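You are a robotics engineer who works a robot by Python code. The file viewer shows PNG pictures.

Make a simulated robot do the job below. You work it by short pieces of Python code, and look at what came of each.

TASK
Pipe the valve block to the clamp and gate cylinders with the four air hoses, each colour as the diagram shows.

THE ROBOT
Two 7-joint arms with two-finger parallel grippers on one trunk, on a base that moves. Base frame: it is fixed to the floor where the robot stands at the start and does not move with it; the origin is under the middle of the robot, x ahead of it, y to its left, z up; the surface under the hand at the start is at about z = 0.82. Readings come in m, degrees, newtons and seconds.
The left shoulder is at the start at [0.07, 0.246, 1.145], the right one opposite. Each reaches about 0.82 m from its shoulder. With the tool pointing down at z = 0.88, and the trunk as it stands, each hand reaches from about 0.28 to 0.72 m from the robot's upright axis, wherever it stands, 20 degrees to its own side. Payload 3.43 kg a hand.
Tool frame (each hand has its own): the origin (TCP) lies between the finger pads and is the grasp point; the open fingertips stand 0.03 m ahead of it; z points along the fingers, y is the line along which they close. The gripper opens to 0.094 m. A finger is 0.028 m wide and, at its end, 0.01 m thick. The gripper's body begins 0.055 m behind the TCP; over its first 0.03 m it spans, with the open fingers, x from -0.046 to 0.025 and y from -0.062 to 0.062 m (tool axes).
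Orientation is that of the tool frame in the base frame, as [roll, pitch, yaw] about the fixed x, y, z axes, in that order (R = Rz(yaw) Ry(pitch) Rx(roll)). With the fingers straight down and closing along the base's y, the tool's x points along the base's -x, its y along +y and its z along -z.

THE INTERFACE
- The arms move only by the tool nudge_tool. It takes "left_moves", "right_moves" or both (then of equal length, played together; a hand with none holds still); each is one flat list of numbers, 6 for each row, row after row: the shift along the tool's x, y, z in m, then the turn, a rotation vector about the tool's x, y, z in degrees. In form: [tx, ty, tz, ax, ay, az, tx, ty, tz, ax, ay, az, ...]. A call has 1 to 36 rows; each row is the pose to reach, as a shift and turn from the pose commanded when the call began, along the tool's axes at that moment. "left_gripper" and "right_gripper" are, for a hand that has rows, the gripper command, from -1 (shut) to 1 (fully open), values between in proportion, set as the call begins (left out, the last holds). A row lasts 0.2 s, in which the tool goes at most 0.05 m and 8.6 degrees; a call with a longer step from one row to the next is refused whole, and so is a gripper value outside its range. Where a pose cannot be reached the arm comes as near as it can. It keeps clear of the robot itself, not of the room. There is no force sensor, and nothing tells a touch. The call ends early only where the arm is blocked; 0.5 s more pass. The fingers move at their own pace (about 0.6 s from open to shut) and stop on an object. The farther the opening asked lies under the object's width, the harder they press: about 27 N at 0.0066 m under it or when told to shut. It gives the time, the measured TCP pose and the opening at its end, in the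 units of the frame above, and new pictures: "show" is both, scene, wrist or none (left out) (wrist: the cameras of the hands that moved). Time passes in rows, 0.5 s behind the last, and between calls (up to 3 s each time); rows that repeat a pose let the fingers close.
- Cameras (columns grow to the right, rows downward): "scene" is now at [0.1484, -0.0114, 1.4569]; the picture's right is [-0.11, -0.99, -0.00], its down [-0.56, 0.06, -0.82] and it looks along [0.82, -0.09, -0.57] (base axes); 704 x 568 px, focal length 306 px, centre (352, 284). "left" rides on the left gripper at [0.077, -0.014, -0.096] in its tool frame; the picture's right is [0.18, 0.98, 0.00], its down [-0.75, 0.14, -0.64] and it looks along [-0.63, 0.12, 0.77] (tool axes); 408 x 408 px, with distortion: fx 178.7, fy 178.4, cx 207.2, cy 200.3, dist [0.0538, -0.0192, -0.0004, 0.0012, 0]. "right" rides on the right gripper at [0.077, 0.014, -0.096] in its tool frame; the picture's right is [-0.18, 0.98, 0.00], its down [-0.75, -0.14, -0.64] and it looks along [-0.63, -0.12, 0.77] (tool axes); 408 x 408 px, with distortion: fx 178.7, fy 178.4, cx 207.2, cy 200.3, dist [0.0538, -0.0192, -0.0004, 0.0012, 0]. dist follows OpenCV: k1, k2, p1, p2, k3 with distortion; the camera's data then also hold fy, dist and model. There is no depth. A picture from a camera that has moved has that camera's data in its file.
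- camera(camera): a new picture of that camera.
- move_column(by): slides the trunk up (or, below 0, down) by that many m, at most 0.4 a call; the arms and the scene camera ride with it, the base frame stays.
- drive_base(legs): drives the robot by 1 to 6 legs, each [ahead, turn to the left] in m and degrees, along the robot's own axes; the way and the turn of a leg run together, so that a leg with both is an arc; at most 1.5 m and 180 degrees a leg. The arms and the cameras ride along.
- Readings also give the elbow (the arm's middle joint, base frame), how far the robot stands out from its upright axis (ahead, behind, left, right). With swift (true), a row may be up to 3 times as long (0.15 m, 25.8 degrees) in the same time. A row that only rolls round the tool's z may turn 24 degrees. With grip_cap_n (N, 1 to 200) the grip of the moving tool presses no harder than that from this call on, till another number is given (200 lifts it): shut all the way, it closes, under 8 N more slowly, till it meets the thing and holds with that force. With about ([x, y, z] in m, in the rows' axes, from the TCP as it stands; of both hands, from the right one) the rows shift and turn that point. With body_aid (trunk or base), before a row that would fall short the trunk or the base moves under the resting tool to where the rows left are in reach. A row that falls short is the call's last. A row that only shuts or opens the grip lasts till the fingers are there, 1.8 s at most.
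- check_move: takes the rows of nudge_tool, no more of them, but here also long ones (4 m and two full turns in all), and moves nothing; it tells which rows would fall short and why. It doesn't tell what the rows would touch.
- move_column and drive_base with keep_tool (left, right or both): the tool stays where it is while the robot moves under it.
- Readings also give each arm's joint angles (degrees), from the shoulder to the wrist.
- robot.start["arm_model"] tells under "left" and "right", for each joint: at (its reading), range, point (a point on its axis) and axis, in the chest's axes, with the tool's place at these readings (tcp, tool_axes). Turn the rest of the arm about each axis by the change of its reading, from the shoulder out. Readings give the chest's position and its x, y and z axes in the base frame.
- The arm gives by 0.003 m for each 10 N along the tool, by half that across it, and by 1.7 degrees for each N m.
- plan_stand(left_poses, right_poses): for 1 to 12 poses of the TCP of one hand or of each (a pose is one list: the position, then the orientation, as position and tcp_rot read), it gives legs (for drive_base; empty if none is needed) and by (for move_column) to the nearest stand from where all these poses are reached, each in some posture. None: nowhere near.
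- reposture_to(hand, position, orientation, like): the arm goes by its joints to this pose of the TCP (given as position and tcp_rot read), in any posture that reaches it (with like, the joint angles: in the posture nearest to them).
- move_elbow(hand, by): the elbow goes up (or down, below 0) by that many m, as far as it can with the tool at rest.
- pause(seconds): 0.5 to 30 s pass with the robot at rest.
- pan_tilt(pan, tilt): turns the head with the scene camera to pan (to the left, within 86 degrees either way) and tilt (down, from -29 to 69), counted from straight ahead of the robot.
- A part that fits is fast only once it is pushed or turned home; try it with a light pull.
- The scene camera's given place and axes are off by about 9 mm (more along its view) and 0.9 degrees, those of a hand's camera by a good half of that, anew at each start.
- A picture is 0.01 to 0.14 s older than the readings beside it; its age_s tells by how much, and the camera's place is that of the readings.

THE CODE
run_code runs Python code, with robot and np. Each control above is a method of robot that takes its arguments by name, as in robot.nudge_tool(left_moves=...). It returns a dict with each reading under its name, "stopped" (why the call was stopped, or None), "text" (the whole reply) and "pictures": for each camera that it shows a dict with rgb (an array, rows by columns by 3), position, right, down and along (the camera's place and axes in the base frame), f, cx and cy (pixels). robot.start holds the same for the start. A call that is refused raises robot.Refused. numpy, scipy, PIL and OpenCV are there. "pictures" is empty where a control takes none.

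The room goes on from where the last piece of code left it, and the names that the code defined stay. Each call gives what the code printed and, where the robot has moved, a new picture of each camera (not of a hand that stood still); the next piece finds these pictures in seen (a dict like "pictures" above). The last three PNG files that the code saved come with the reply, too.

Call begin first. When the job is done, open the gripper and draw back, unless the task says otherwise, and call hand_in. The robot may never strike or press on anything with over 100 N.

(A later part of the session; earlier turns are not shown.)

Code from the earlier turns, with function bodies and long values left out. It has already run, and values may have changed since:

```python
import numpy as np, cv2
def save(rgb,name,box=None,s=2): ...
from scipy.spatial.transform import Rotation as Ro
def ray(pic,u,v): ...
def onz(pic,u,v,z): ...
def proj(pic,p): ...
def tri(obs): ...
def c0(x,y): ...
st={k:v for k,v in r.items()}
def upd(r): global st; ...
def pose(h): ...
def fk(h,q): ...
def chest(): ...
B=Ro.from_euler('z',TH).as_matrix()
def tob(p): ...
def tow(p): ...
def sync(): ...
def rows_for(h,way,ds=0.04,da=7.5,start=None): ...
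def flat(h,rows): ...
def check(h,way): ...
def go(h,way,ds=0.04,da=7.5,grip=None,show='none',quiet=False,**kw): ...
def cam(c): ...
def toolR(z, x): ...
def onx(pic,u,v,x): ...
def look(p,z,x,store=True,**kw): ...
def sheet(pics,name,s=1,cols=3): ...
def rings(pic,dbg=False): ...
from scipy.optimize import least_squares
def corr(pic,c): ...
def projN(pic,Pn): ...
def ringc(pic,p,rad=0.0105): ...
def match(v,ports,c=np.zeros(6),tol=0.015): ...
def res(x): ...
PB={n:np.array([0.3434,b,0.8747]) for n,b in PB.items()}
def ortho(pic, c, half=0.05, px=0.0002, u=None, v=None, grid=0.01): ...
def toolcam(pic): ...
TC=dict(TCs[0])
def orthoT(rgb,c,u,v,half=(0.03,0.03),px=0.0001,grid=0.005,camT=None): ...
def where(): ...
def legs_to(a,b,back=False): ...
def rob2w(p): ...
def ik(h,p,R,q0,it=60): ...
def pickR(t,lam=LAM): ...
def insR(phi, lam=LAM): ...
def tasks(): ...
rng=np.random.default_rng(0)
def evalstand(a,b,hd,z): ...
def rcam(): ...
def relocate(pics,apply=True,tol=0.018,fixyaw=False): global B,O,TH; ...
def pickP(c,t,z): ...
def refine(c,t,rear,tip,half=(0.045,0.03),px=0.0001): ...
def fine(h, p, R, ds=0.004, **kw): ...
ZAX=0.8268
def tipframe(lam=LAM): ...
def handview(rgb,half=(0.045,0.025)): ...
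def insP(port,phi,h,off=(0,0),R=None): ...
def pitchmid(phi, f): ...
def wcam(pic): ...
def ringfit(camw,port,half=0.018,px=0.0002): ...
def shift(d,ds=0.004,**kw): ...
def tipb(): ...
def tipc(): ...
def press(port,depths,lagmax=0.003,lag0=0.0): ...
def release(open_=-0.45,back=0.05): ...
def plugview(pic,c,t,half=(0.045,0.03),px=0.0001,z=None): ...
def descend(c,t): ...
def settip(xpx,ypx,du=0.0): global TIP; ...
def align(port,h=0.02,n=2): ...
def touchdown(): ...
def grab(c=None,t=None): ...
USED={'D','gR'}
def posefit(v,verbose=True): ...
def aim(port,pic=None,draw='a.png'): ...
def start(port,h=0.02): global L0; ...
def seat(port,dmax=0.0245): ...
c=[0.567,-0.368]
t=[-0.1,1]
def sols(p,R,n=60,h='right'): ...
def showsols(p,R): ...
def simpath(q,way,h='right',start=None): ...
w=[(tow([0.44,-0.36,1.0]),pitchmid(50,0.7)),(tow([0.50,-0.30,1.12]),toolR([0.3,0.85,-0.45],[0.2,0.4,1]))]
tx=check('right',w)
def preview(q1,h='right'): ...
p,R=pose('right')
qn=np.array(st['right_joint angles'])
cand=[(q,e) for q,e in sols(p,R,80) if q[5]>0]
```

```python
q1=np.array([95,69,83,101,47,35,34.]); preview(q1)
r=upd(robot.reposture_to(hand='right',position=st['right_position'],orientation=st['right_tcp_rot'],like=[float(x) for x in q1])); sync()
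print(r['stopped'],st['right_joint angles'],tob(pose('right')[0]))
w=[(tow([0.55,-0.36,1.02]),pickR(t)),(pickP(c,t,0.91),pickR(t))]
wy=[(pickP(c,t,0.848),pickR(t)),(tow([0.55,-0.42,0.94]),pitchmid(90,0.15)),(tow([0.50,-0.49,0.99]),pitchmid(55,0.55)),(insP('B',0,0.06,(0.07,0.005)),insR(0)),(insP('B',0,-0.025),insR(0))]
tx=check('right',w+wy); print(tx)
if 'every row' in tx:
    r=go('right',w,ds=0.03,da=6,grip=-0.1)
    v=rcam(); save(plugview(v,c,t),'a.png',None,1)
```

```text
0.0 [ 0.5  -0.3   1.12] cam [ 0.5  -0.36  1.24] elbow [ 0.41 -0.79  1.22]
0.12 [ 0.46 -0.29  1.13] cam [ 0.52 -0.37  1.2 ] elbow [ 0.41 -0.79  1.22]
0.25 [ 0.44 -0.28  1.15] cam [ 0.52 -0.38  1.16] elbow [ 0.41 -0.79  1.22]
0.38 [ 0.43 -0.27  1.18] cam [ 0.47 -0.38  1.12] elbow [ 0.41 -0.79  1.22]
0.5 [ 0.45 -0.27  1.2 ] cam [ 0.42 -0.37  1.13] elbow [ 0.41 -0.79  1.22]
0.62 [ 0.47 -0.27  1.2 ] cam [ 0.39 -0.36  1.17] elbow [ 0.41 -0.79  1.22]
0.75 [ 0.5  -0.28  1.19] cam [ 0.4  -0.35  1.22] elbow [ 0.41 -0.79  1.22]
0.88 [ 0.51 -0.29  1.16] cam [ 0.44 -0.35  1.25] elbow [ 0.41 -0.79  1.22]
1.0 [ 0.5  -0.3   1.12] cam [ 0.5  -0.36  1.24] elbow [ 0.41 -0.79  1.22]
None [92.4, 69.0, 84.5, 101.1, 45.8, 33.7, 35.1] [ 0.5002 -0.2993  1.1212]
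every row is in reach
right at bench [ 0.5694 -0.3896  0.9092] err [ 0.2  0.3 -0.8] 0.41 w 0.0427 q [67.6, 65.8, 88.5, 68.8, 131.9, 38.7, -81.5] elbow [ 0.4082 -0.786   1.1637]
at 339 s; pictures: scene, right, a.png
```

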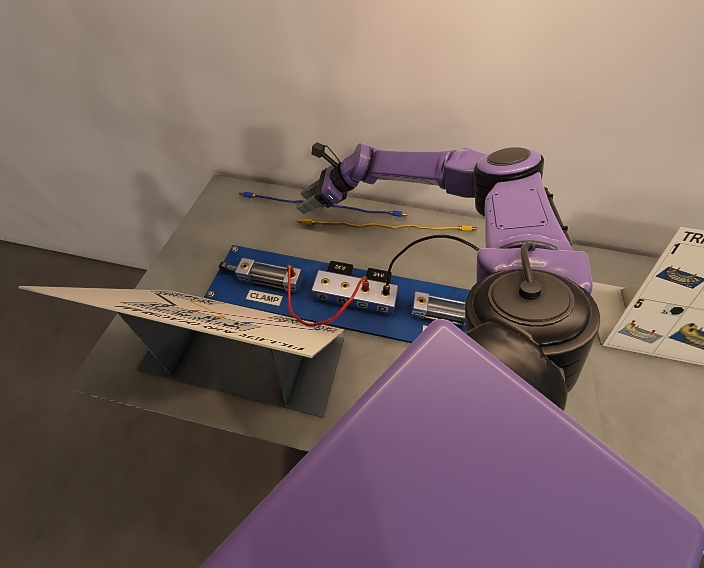

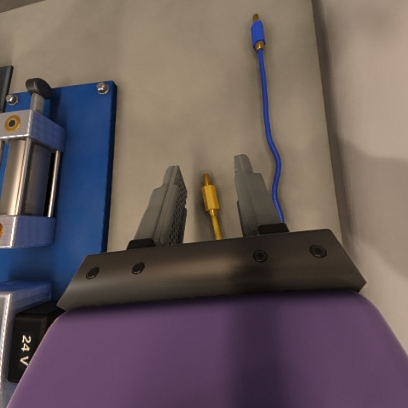

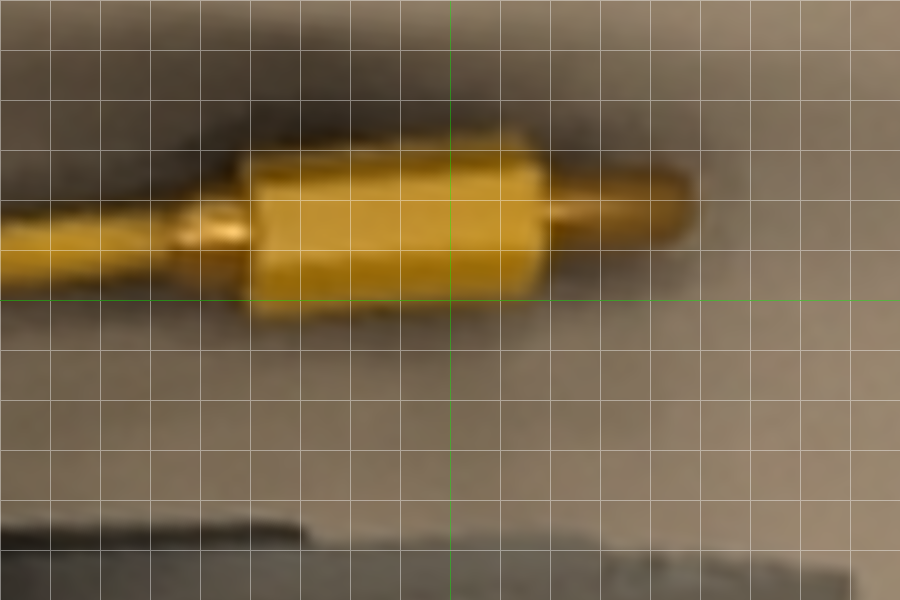

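```python
c,t=refine(c,t,(246,236),(697,203)); print(c,t)
v=descend(c,t)
```

```text
len 0.0452
[ 0.5602 -0.375 ] [-0.1719  0.9851]
right at bench [ 0.5641 -0.3958  0.8564] err [0.1 0.9 0.4] 0.4 w 0.0427 q [59.4, 60.3, 92.5, 59.3, 138.3, 43.4, -96.8] elbow [ 0.4018 -0.7702  1.1377]
at 341 s; pictures: scene, right, a.png
```

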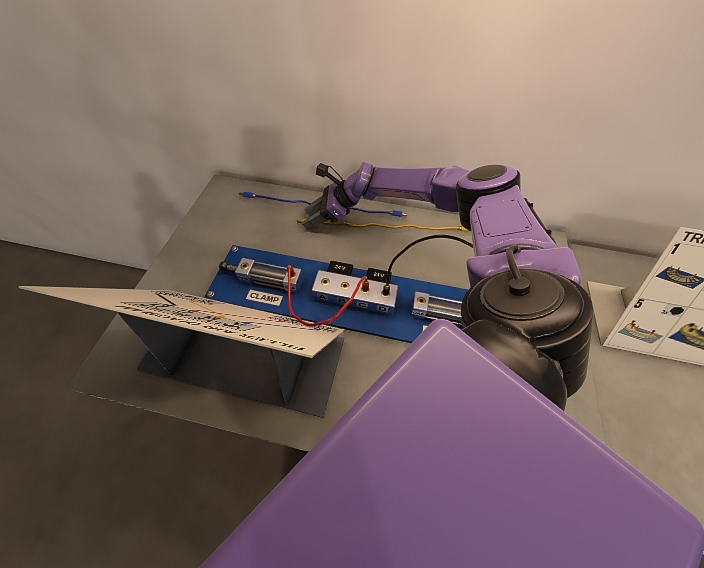

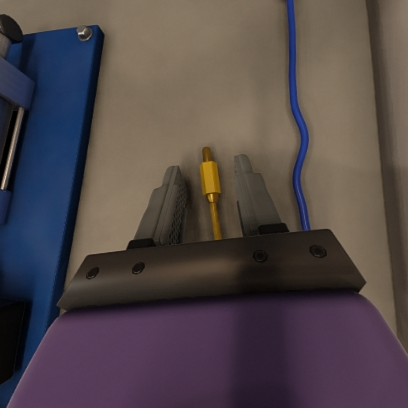

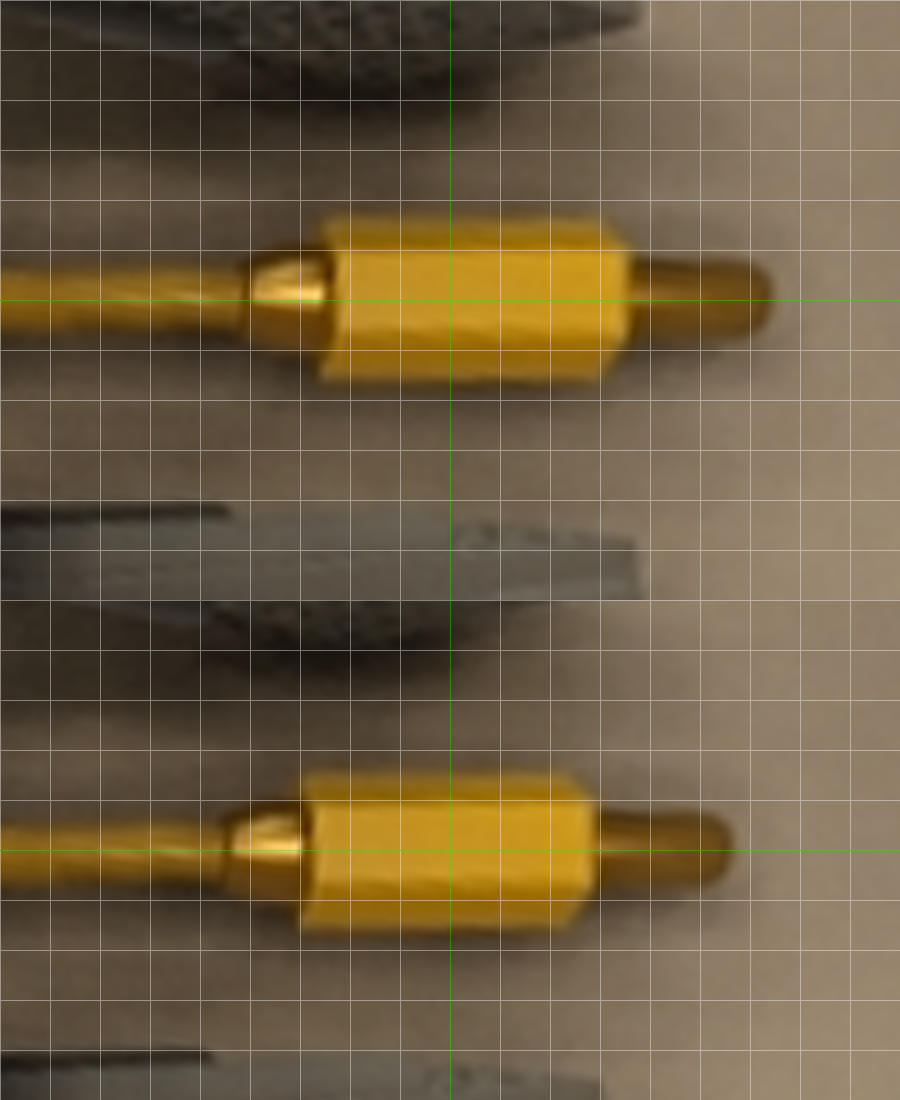

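```python
v=grab()
phi=5
w=[(tow([0.53,-0.41,0.94]),pitchmid(90,0.15)),(tow([0.48,-0.47,0.99]),pitchmid(55,0.55)),(insP('B',phi,0.055,(0.07,0.015)),insR(phi)),(insP('B',phi,0.04),insR(phi))]
tx=check('right',w+[(insP('B',phi,-0.025),insR(phi))]); print(tx)
if 'every row' in tx and 0.013<st['right_gripper_width']<0.016:
    r=go('right',w,ds=0.012,da=4)
    e,v=aim('B')
```

```text
down at [ 0.563  -0.3967  0.85  ] cmd [ 0.564  -0.3967  0.8481]
right at bench [ 0.5628 -0.397   0.85  ] err [-1.3 -0.3  1.9] 0.51 w 0.0149 q [58.6, 59.5, 92.8, 58.1, 138.9, 43.2, -97.7] elbow [ 0.3997 -0.7633  1.1335]
right at bench [ 0.5627 -0.3963  0.8741] err [-1.3  0.4  1. ] 0.52 w 0.0149 q [61.8, 62.5, 91.4, 62.6, 136.2, 42.9, -93.3] elbow [ 0.3999 -0.7759  1.1496]
every row is in reach
right at bench [ 0.3661 -0.5365  0.9699] err [-0.7  0.4  1.2] 0.5 w 0.0149 q [95.0, 76.8, 66.9, 99.5, 94.8, 102.7, 35.5] elbow [ 0.4039 -0.8305  1.2206]
 rings ['A', 'B'] dx [ 0.6  1.3 -0.8] dr [ 0.06 -0.04  0.05] res 0.6
B tip-port mm [-0.2  1.8 40.3] by readings [-0.8  0.4 41.2] cmd [ 0. -0. 40.]
at 357 s; pictures: scene, right, b.png, a.png
```

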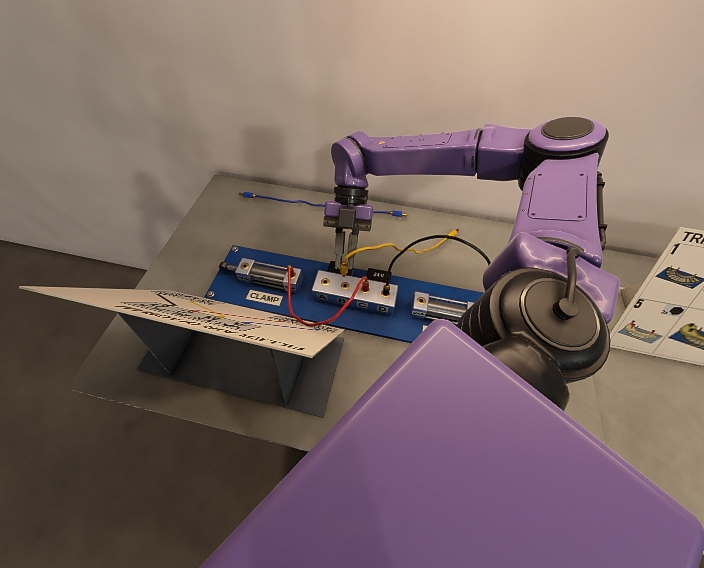

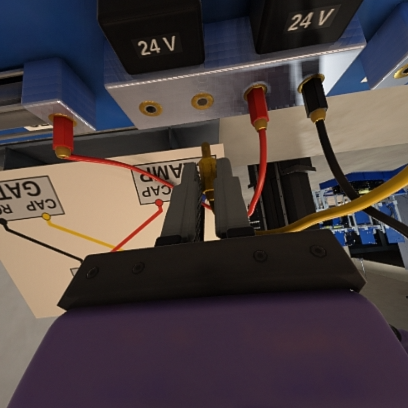

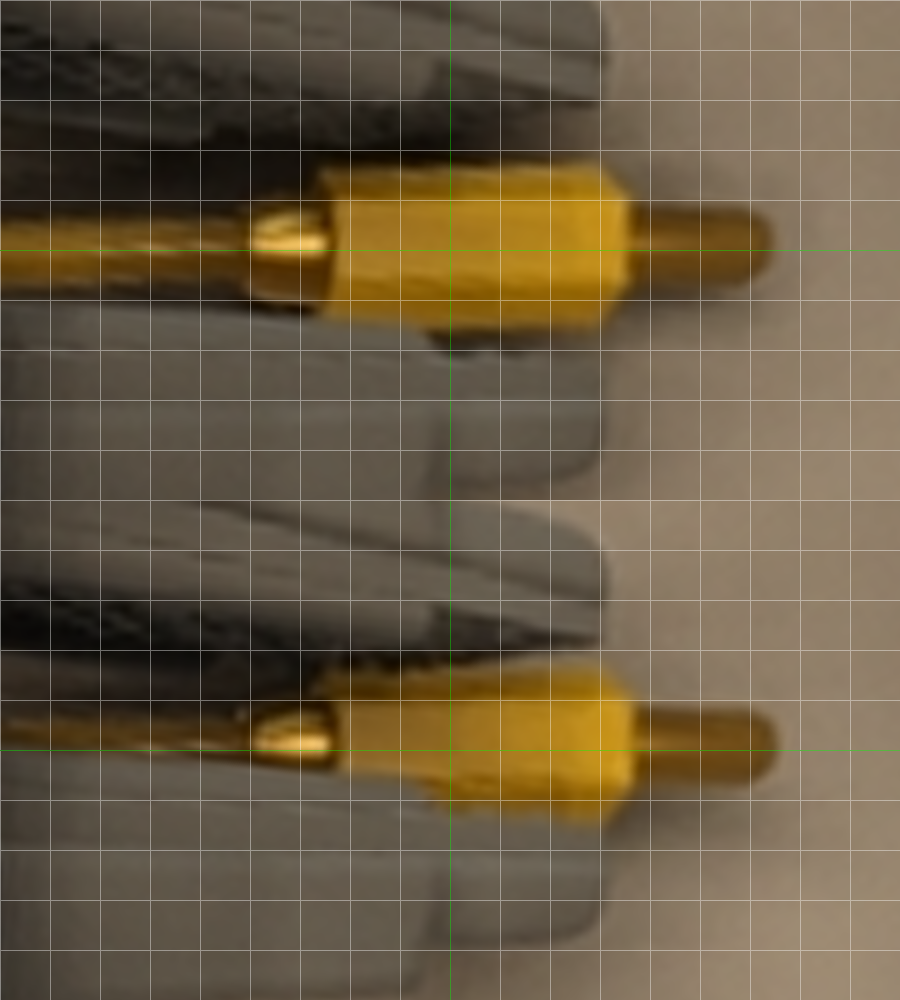

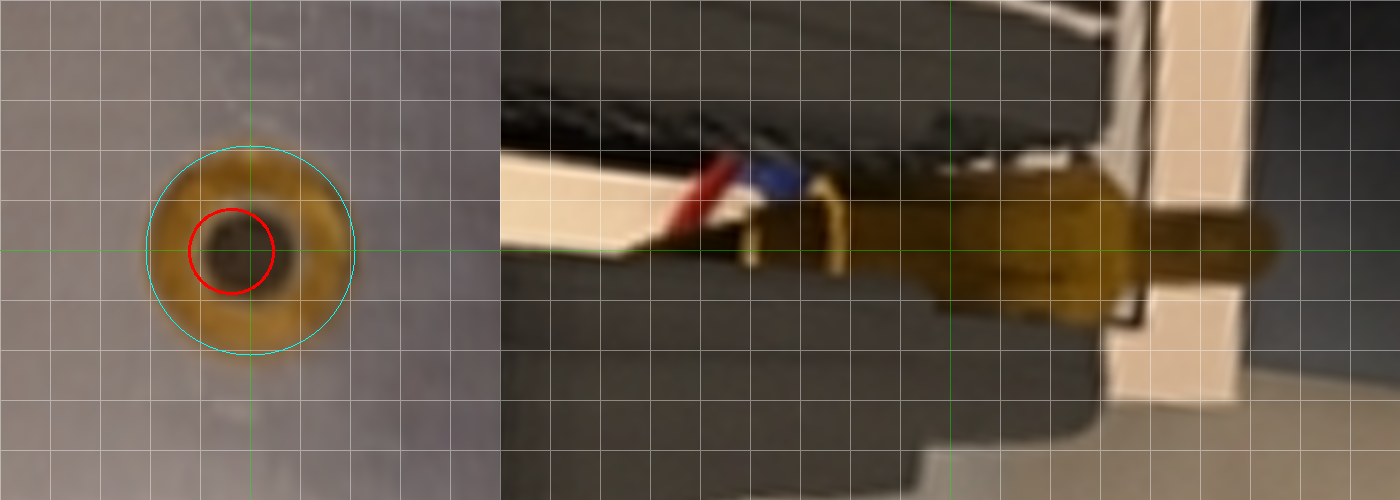

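```python
settip(779,247)
ok=start('B'); print(ok)
if ok: print(seat('B'))
```

```text
rings ['A'] dx [ 1.1  1.2 -0.2] dr [ 0.   -0.02 -0.01] res 0.1
B tip-port mm [ 0.4  1.7 40.1] by readings [-0.8  0.5 40.3] cmd [-0.   0.1 39.1]
 rings ['A', 'B'] dx [ 0.7  0.8 -0.4] dr [-0.   -0.01 -0.  ] res 0.1
B tip-port mm [-0.2  0.2 29.4] by readings [-0.8 -0.6 29.7] cmd [-0.4 -1.6 29. ]
 rings [] dx [0. 0. 0.] dr [0. 0. 0.] res None
B tip-port mm [-1.1 -1.6 20.8] by readings [-1.1 -1.6 20.8] cmd [-0.3 -1.7 19.3]
 rings [] dx [0. 0. 0.] dr [0. 0. 0.] res None
B tip-port mm [-1.4 -0.6 13.6] by readings [-1.4 -0.6 13.6] cmd [ 0.1 -1.2 13.1]
off [[ 0.4  1.6  1. ]
 [ 0.2  1.8  0.3]
 [-0.8  0.1  1.5]]
False
at 359 s; pictures: scene, right, a.png
```

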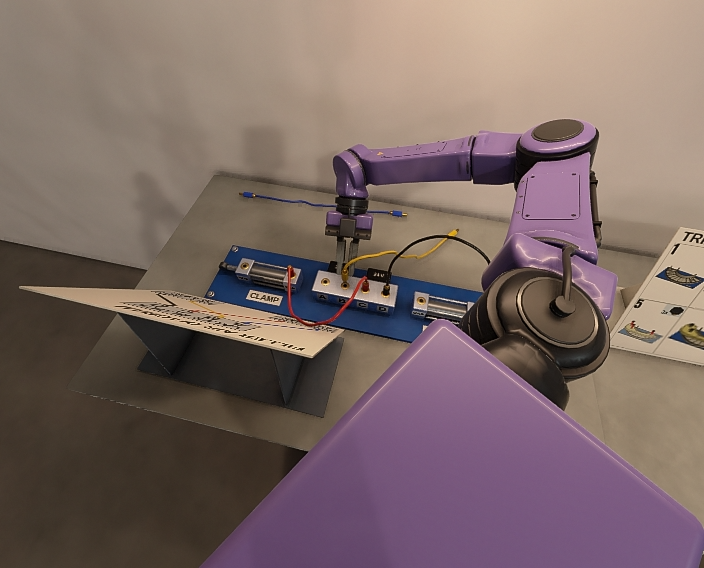

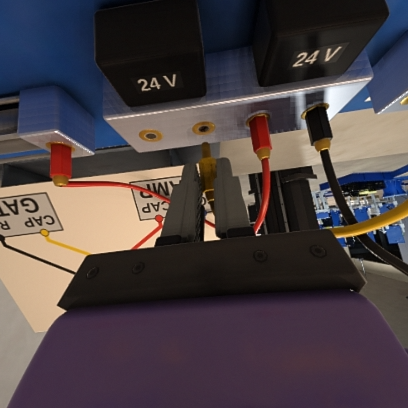

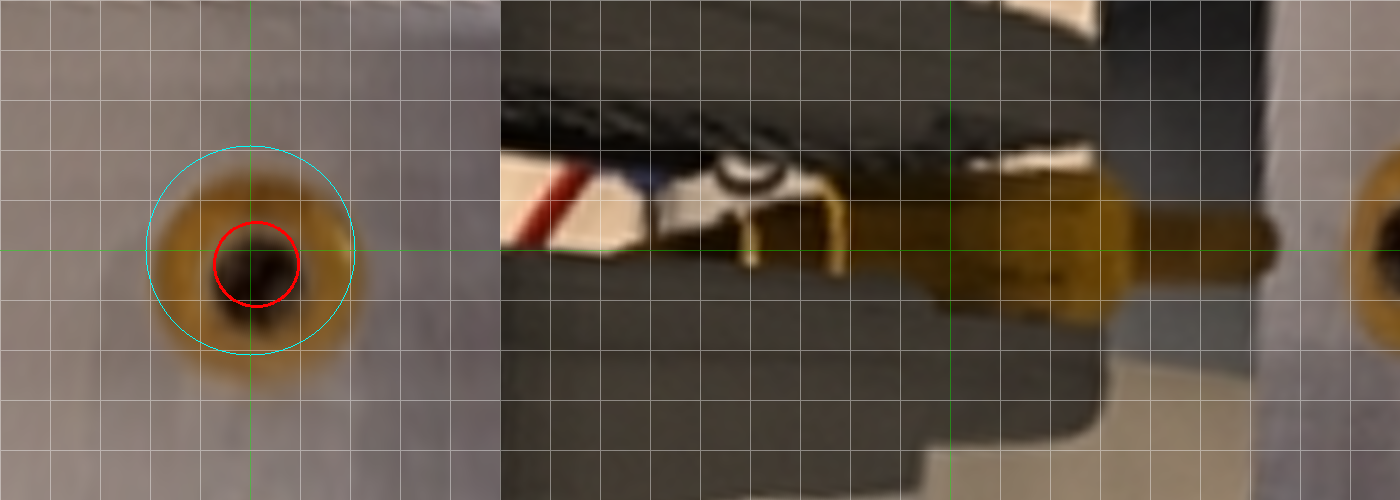

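```python
import inspect
QMIN=0.62
def posefit(v,verbose=True):
    cw=wcam(v); p,R=v['tool']; ob=[]; qs=[]
    for n in PB:
        if n in USED: continue
        u=projN(cw,tow(PB[n]))[0]; d=tow(PB[n])-cw['position']
        if d@cw['along']<0.03 or np.linalg.norm(d)>0.27 or not(14<u[0]<394 and 12<u[1]<235): continue
        rp,q=ringfit(cw,n,px=0.0001); qs.append((n,round(q,2)))
        if q>QMIN: ob.append((n,projN(cw,tow(rp))[0]))
    def camx(x):
        q=dict(v); q['tool']=(p+B@x[:3],Ro.from_rotvec(x[3:]).as_matrix()@R); return wcam(q),q['tool']
    def f(x):
        c,_=camx(x); return np.concatenate([(projN(c,tow(PB[n]))[0]-u)/0.2 for n,u in ob]+[(x[:2]-DX0[:2])/0.0012,[(x[2]-DX0[2])/0.0009],x[3:]/0.003])
    s=least_squares(f,np.zeros(6),x_scale=0.001,loss='soft_l1',f_scale=1.5)
    c,(p2,R2)=camx(s.x)
    if verbose: print(' rings',qs,'dx',(s.x[:3]*1000).round(1),'res',np.abs(s.fun[:2*len(ob)]).max().round(1) if ob else None)
    return c,p2,R2
DX0=np.array([0.0007,0.0008,-0.0009])
ok=start('B'); print(ok)
if ok: print(seat('B'))
```

```text
rings [('A', 0.74), ('B', 0.76)] dx [ 1.1  0.7 -1. ] res 0.1
B tip-port mm [-0.4  0.1 12.6] by readings [-1.4 -0.6 13.6] cmd [ 0.1 -1.2 13.1]
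 rings [('A', 0.84), ('B', 0.75)] dx [ 1.3  0.6 -1.9] res 0.4
B tip-port mm [ 0.7  0.4 29.7] by readings [-0.6 -0.2 31.6] cmd [ 0.5 -1.3 30.4]
 rings [('A', 0.77), ('B', 0.77)] dx [ 1.3  1.9 -1. ] res 0.2
B tip-port mm [-0.6  0.  19.8] by readings [-1.9 -1.9 20.8] cmd [ 0.1 -1.5 20.6]
 rings [('A', 0.74), ('B', 0.76)] dx [ 1.   0.7 -0.8] res 0.2
B tip-port mm [ 0.4  0.5 13.6] by readings [-0.6 -0.1 14.4] cmd [ 0.3 -1.5 14.7]
off [[-0.5  1.3 -0.4]
 [ 0.3  1.7 -0.8]
 [-0.7  1.5 -0.8]]
asked depth -3.0  tip [ 0.3 -0.4  5. ] lag 2.0 w 0.0149
asked depth 2.0  tip [-1.8 -0.4 -0.8] lag 1.2 w 0.0149
asked depth 5.0  tip [-1.3 -0.3 -3. ] lag 2.0 w 0.0149
asked depth 8.0  tip [-2.2 -1.2 -5.4] lag 2.6 w 0.0149
asked depth 11.0  tip [-0.9  0.3 -7.9] lag 3.1 w 0.0149
True
asked depth 15.0  tip [ -1.3  -0.6 -10.2] lag 4.8 w 0.0149
asked depth 18.0  tip [ -0.7  -1.4 -12.2] lag 5.8 w 0.0149
asked depth 20.0  tip [ -1.7  -1.1 -13.5] lag 6.5 w 0.0149
asked depth 21.5  tip [ -1.3  -0.3 -15.1] lag 6.4 w 0.0149
asked depth 23.0  tip [ -2.1  -0.5 -15.8] lag 7.2 w 0.0149
asked depth 24.5  tip [ -2.1  -0.5 -15.8] lag 8.7 w 0.0149
asked depth 14.5  tip [ -2.1  -0.4 -15.8] lag -1.3 w 0.0149
asked depth 23.0  tip [ -2.   -0.5 -15.9] lag 7.1 w 0.0149
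asked depth 17.8  tip [ -2.1  -0.5 -15.8] lag 2.0 w 0.0149
True
at 371 s; pictures: scene, right, b.png, a.png
```

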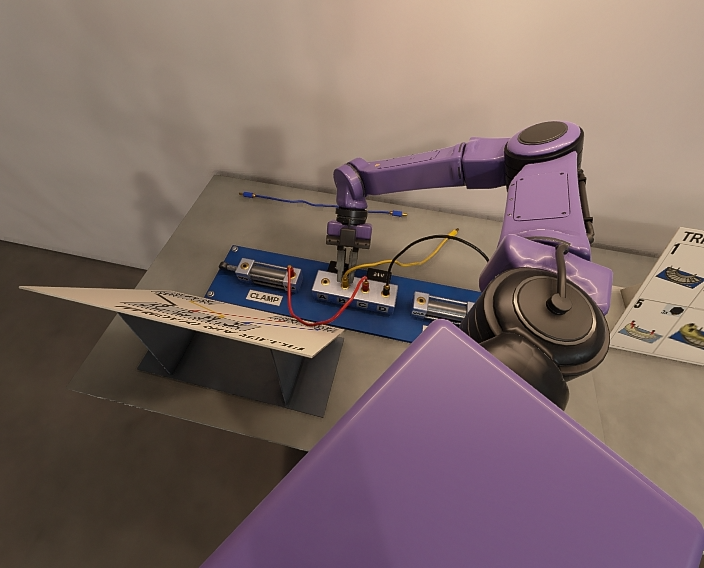

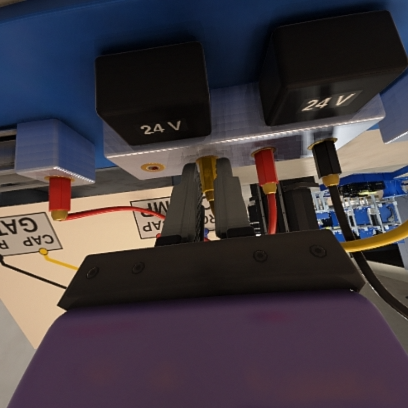

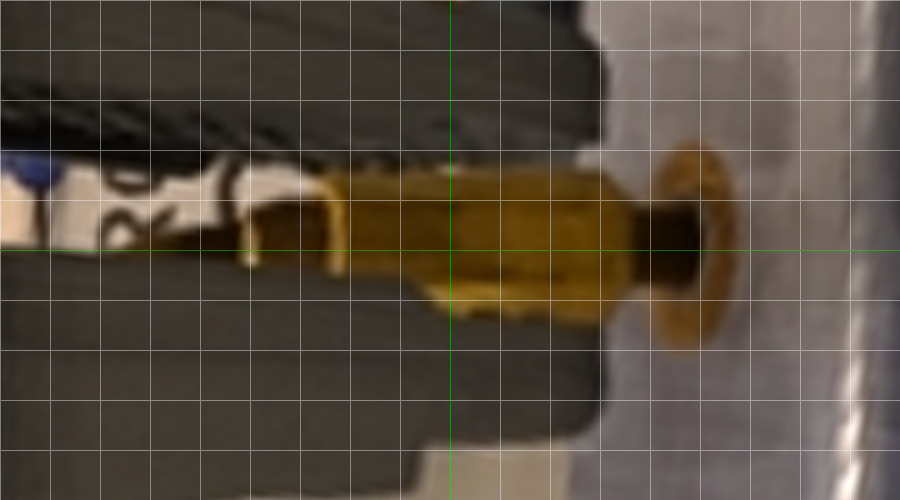

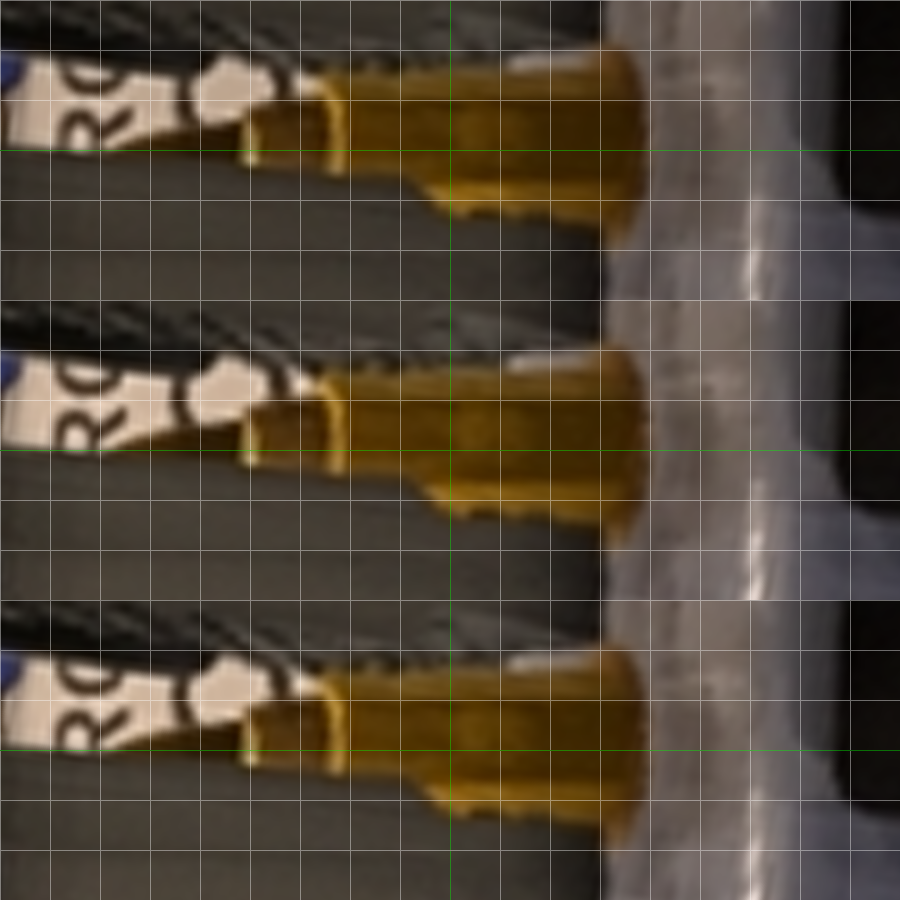

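```python
release(back=0.04); USED.add('B')
r=go('right',[(tow([0.47,-0.51,1.03]),pitchmid(0,0.75))],ds=0.02,da=6)
S8=cam('scene')
sheet([ortho(S8,[0.52,-0.72,ZAX],(0.25,0.2),px=0.0005,grid=0.05)],'b.png',1,1)
```

```text
right at bench [ 0.4073 -0.5343  0.9366] err [0.4 0.6 0.1] 0.2 w 0.0257 q [92.8, 71.4, 63.4, 87.4, 97.1, 102.4, 26.5] elbow [ 0.4109 -0.8095  1.2157]
right at bench [ 0.4696 -0.5086  1.0312] err [-0.4  1.4  1.2] 0.27 w 0.0257 q [108.7, 73.7, 66.3, 91.6, 77.2, 108.2, 38.6] elbow [ 0.4068 -0.821   1.2442]
at 375 s; pictures: scene, right, b.png
```

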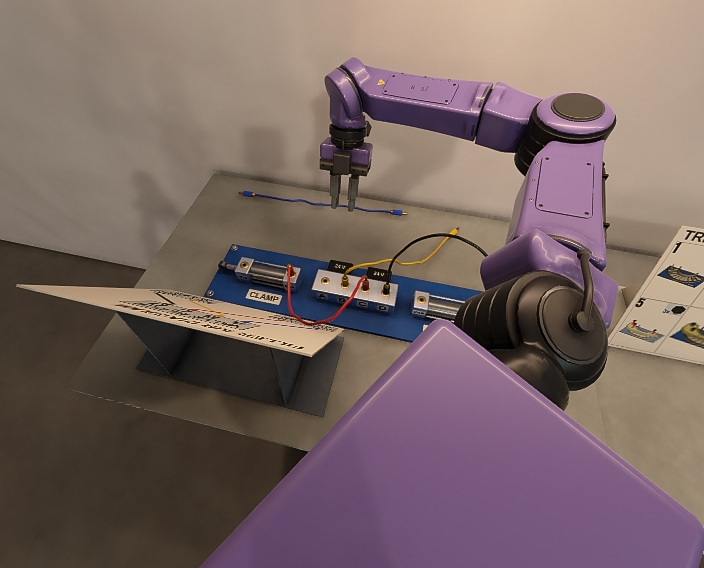

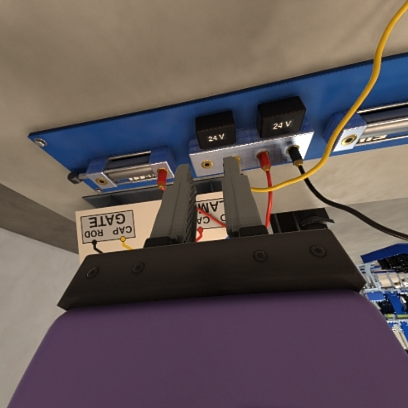

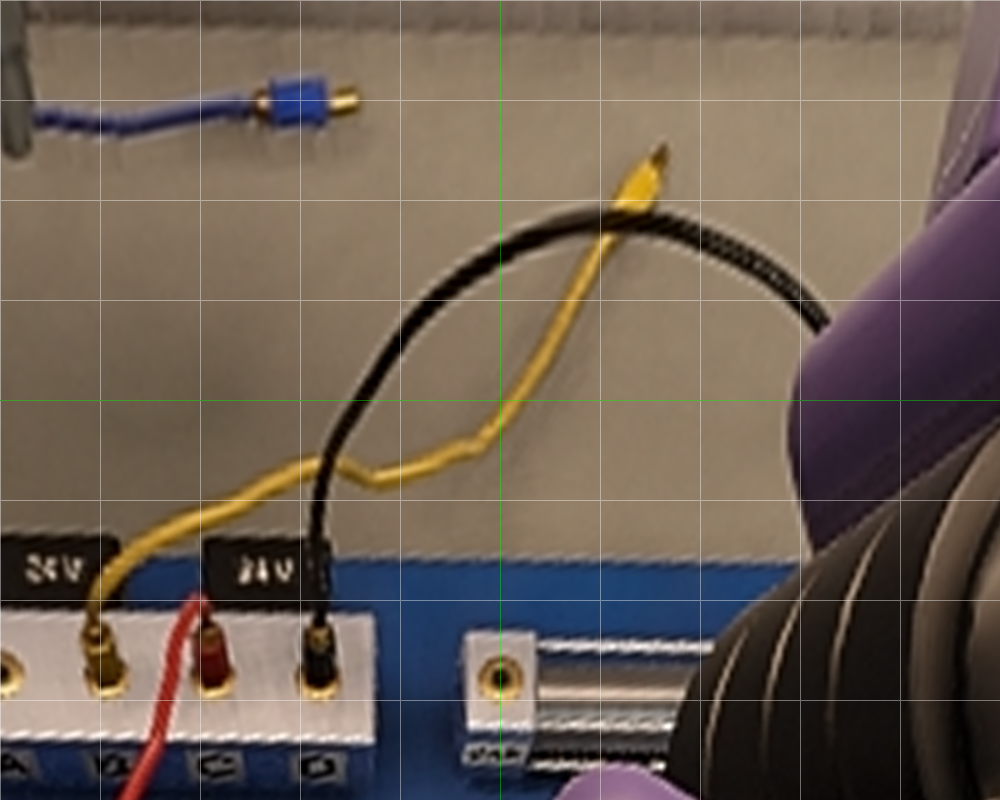

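```python
c=np.array([0.612,-0.80]); t=np.array([0.87,-0.5])
w=[(tow([0.56,-0.62,1.06]),pitchmid(-15,0.45)),(pickP(c,t,0.96),pickR(t))]
wy=[(pickP(c,t,0.848),pickR(t)),(tow([0.57,-0.77,0.94]),pitchmid(-28,0.15)),(tow([0.50,-0.75,0.99]),pitchmid(-18,0.6)),(insP('gC',-10,0.055,(0.07,-0.01)),insR(-10)),(insP('gC',-10,-0.025),insR(-10))]
print(check('right',w+wy))
simpath(np.array(st['right_joint angles']),w+wy)
```

```text
every row is in reach
0 [112.  78.  66.  95.  71. 109.  41.] [ 0.4  -0.84  1.24]
3 [118.  90.  66. 102.  49. 115.  43.] [ 0.38 -0.89  1.22]
6 [116. 102.  65. 111.  27. 114.  48.] [ 0.35 -0.94  1.19]
9 [110. 113.  61. 118.   6. 106.  60.] [ 0.31 -0.98  1.18]
12 [107. 115.  49. 115.  -8.  97.  77.] [ 0.3  -0.99  1.17]
15 [113. 104.  28. 105.  -6.  87.  98.] [ 0.34 -0.95  1.17]
18 [109. 116.  50. 116.   3.  94.  74.] [ 0.3  -0.99  1.17]
21 [110. 121.  62. 119.  21. 102.  54.] [ 0.28 -1.    1.16]
24 [111. 121.  69. 116.  40. 112.  37.] [ 0.28 -1.    1.16]
27 [110. 118.  69. 108.  55. 122.  24.] [ 0.29 -0.99  1.17]
30 [109. 113.  64. 101.  68. 131.  12.] [ 0.31 -0.98  1.18]
33 [112. 118.  51. 109.  70. 117.  22.] [ 0.29 -0.99  1.16]
34 [113. 119.  47. 111.  70. 113.  25.] [ 0.29 -0.99  1.15]
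at 375 s; pictures: scene
```

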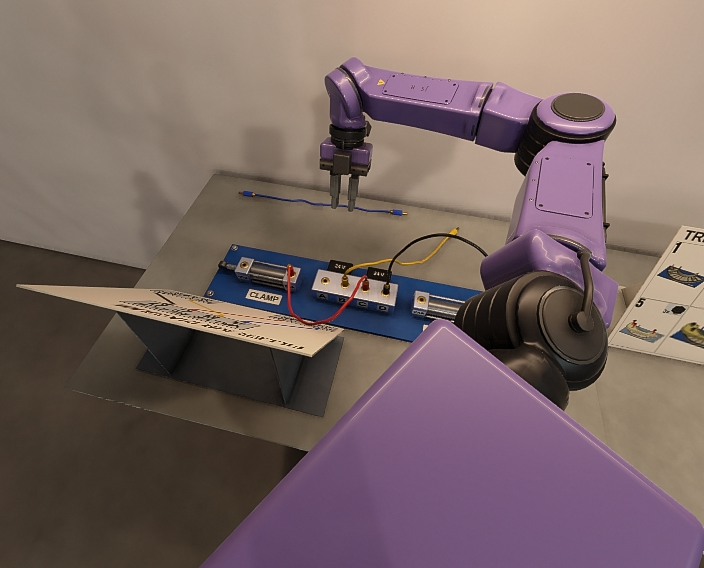

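```python
r=go('right',w,ds=0.025,da=5,grip=-0.1)
v=rcam(); save(plugview(v,c,t,(0.09,0.06),0.0002),'a.png',None,1)
```

```text
right at bench [ 0.5914 -0.7893  0.9608] err [-1.5 -0.2  0.8] 0.07 w 0.0428 q [103.2, 115.3, 56.2, 118.1, -6.6, 99.3, 74.7] elbow [ 0.2975 -0.9904  1.1831]
at 379 s; pictures: scene, right, a.png
```

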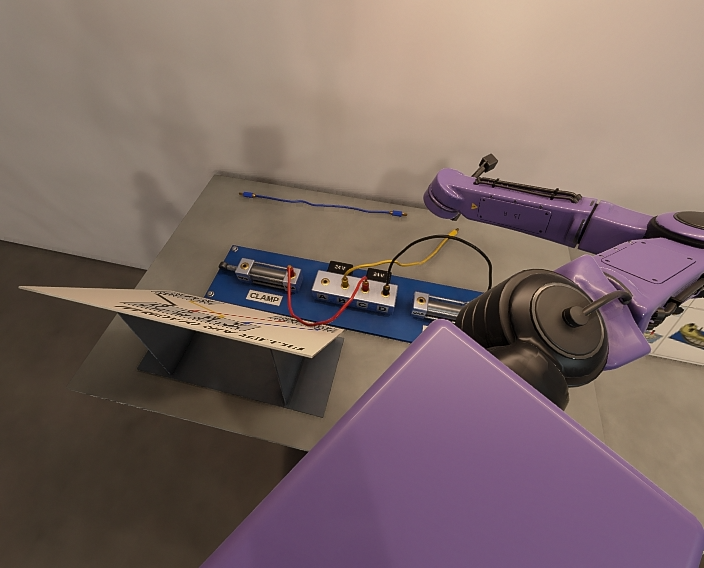

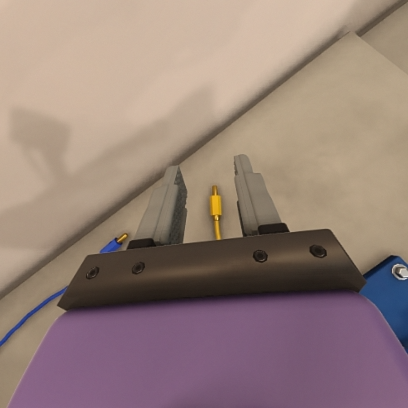

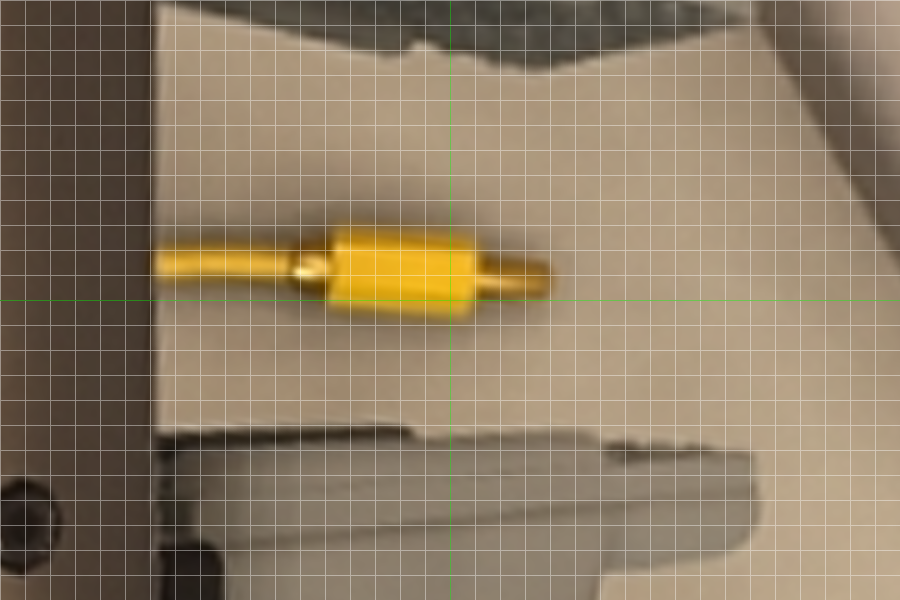

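```python
c,t=refine(c,t,(332,266),(554,281),(0.09,0.06),0.0002); print(c,t)
r=go('right',[(pickP(c,t,0.90),pickR(t))],ds=0.02)
v=descend(c,t)
```

```text
len 0.0445
[ 0.6064 -0.79  ] [ 0.8315 -0.5556]
right at bench [ 0.5867 -0.7778  0.9001] err [-1.4 -0.   0.1] 0.53 w 0.0428 q [105.3, 104.8, 42.8, 111.0, -6.0, 98.2, 90.2] elbow [ 0.3363 -0.959   1.1864]
right at bench [ 0.587  -0.7767  0.8571] err [-1.   1.   1.1] 0.56 w 0.0428 q [106.0, 97.1, 32.9, 105.3, -2.0, 91.3, 102.5] elbow [ 0.3592 -0.9292  1.1936]
at 382 s; pictures: scene, right, a.png
```

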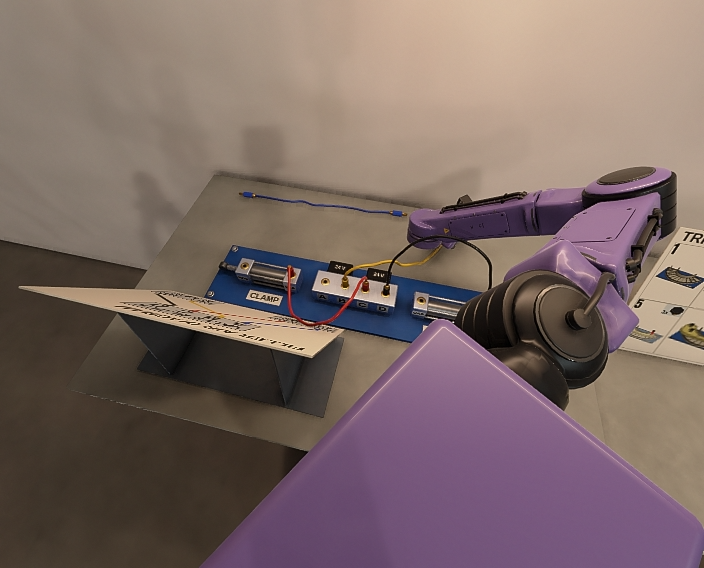

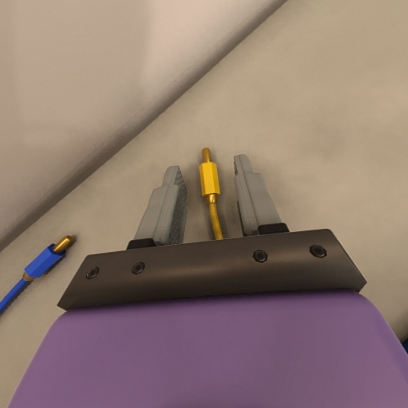

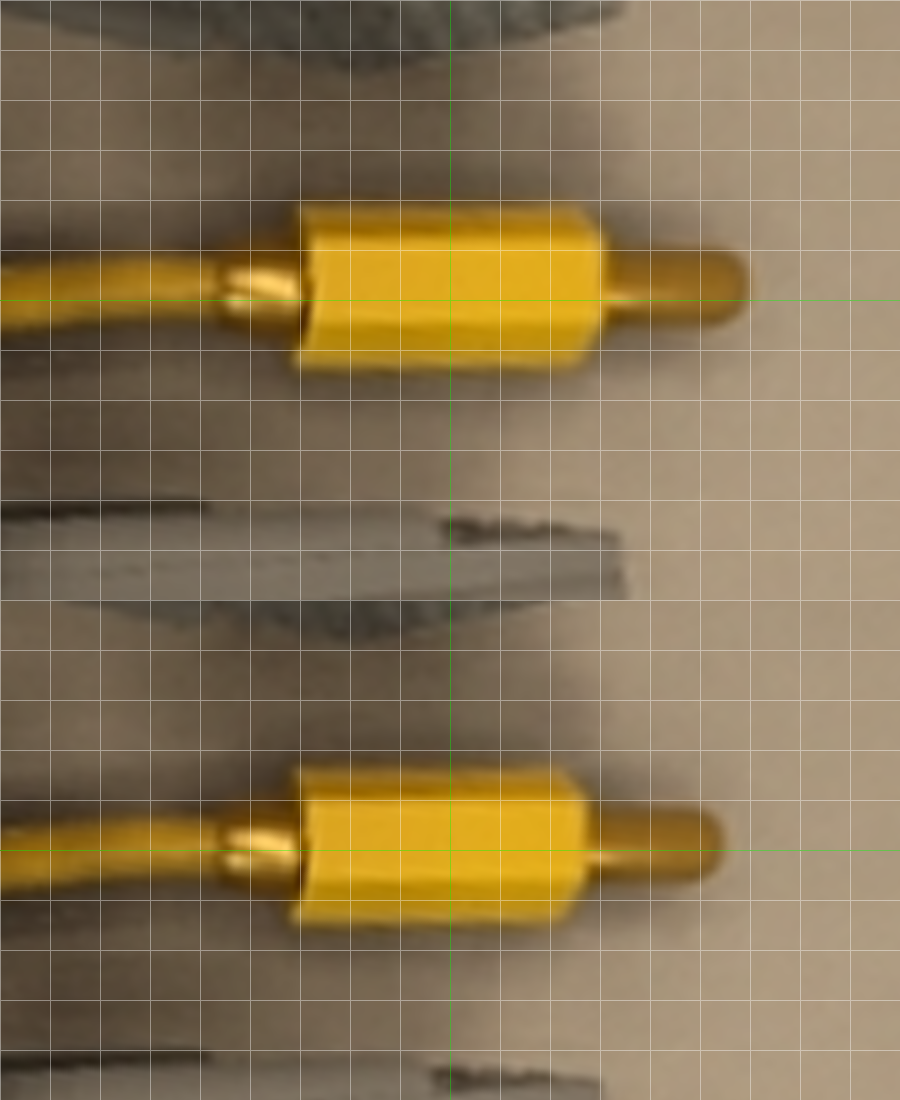

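```python
v=grab()
phi=-20
w=[(tow([0.56,-0.77,0.94]),pitchmid(-32,0.15)),(tow([0.50,-0.76,0.985]),pitchmid(-26,0.6)),(insP('gC',phi,0.05,(0.07,-0.02)),insR(phi)),(insP('gC',phi,0.04),insR(phi))]
tx=check('right',w+[(insP('gC',phi,-0.025),insR(phi))]); print(tx)
if 'every row' in tx and 0.013<st['right_gripper_width']<0.016:
    r=go('right',w,ds=0.012,da=4)
    e,v=aim('gC')
```

```text
down at [ 0.5862 -0.7783  0.85  ] cmd [ 0.5881 -0.7778  0.848 ]
right at bench [ 0.5863 -0.7778  0.8501] err [-1.8 -0.   2.1] 0.31 w 0.0144 q [105.9, 95.3, 31.2, 104.1, -0.6, 89.8, 104.8] elbow [ 0.3647 -0.9251  1.1939]
right at bench [ 0.5869 -0.7773  0.875 ] err [-1.1  0.5  2. ] 0.35 w 0.0144 q [106.4, 100.8, 36.6, 107.5, -3.7, 94.1, 96.7] elbow [ 0.3476 -0.9426  1.1898]
every row is in reach
right at bench [ 0.3627 -0.7247  0.9717] err [-2.6  1.6  2.1] 0.36 w 0.0144 q [113.8, 128.4, 58.6, 118.5, 67.5, 122.0, 32.0] elbow [ 0.2506 -1.0104  1.1466]
 rings [('gC', 0.87)] dx [ 1.2  0.2 -1.4] res 0.1
gC tip-port mm [-1.3  1.8 40.6] by readings [-2.5  1.6 42.1] cmd [ 0. -0. 40.]
at 395 s; pictures: scene, right, b.png, a.png
```

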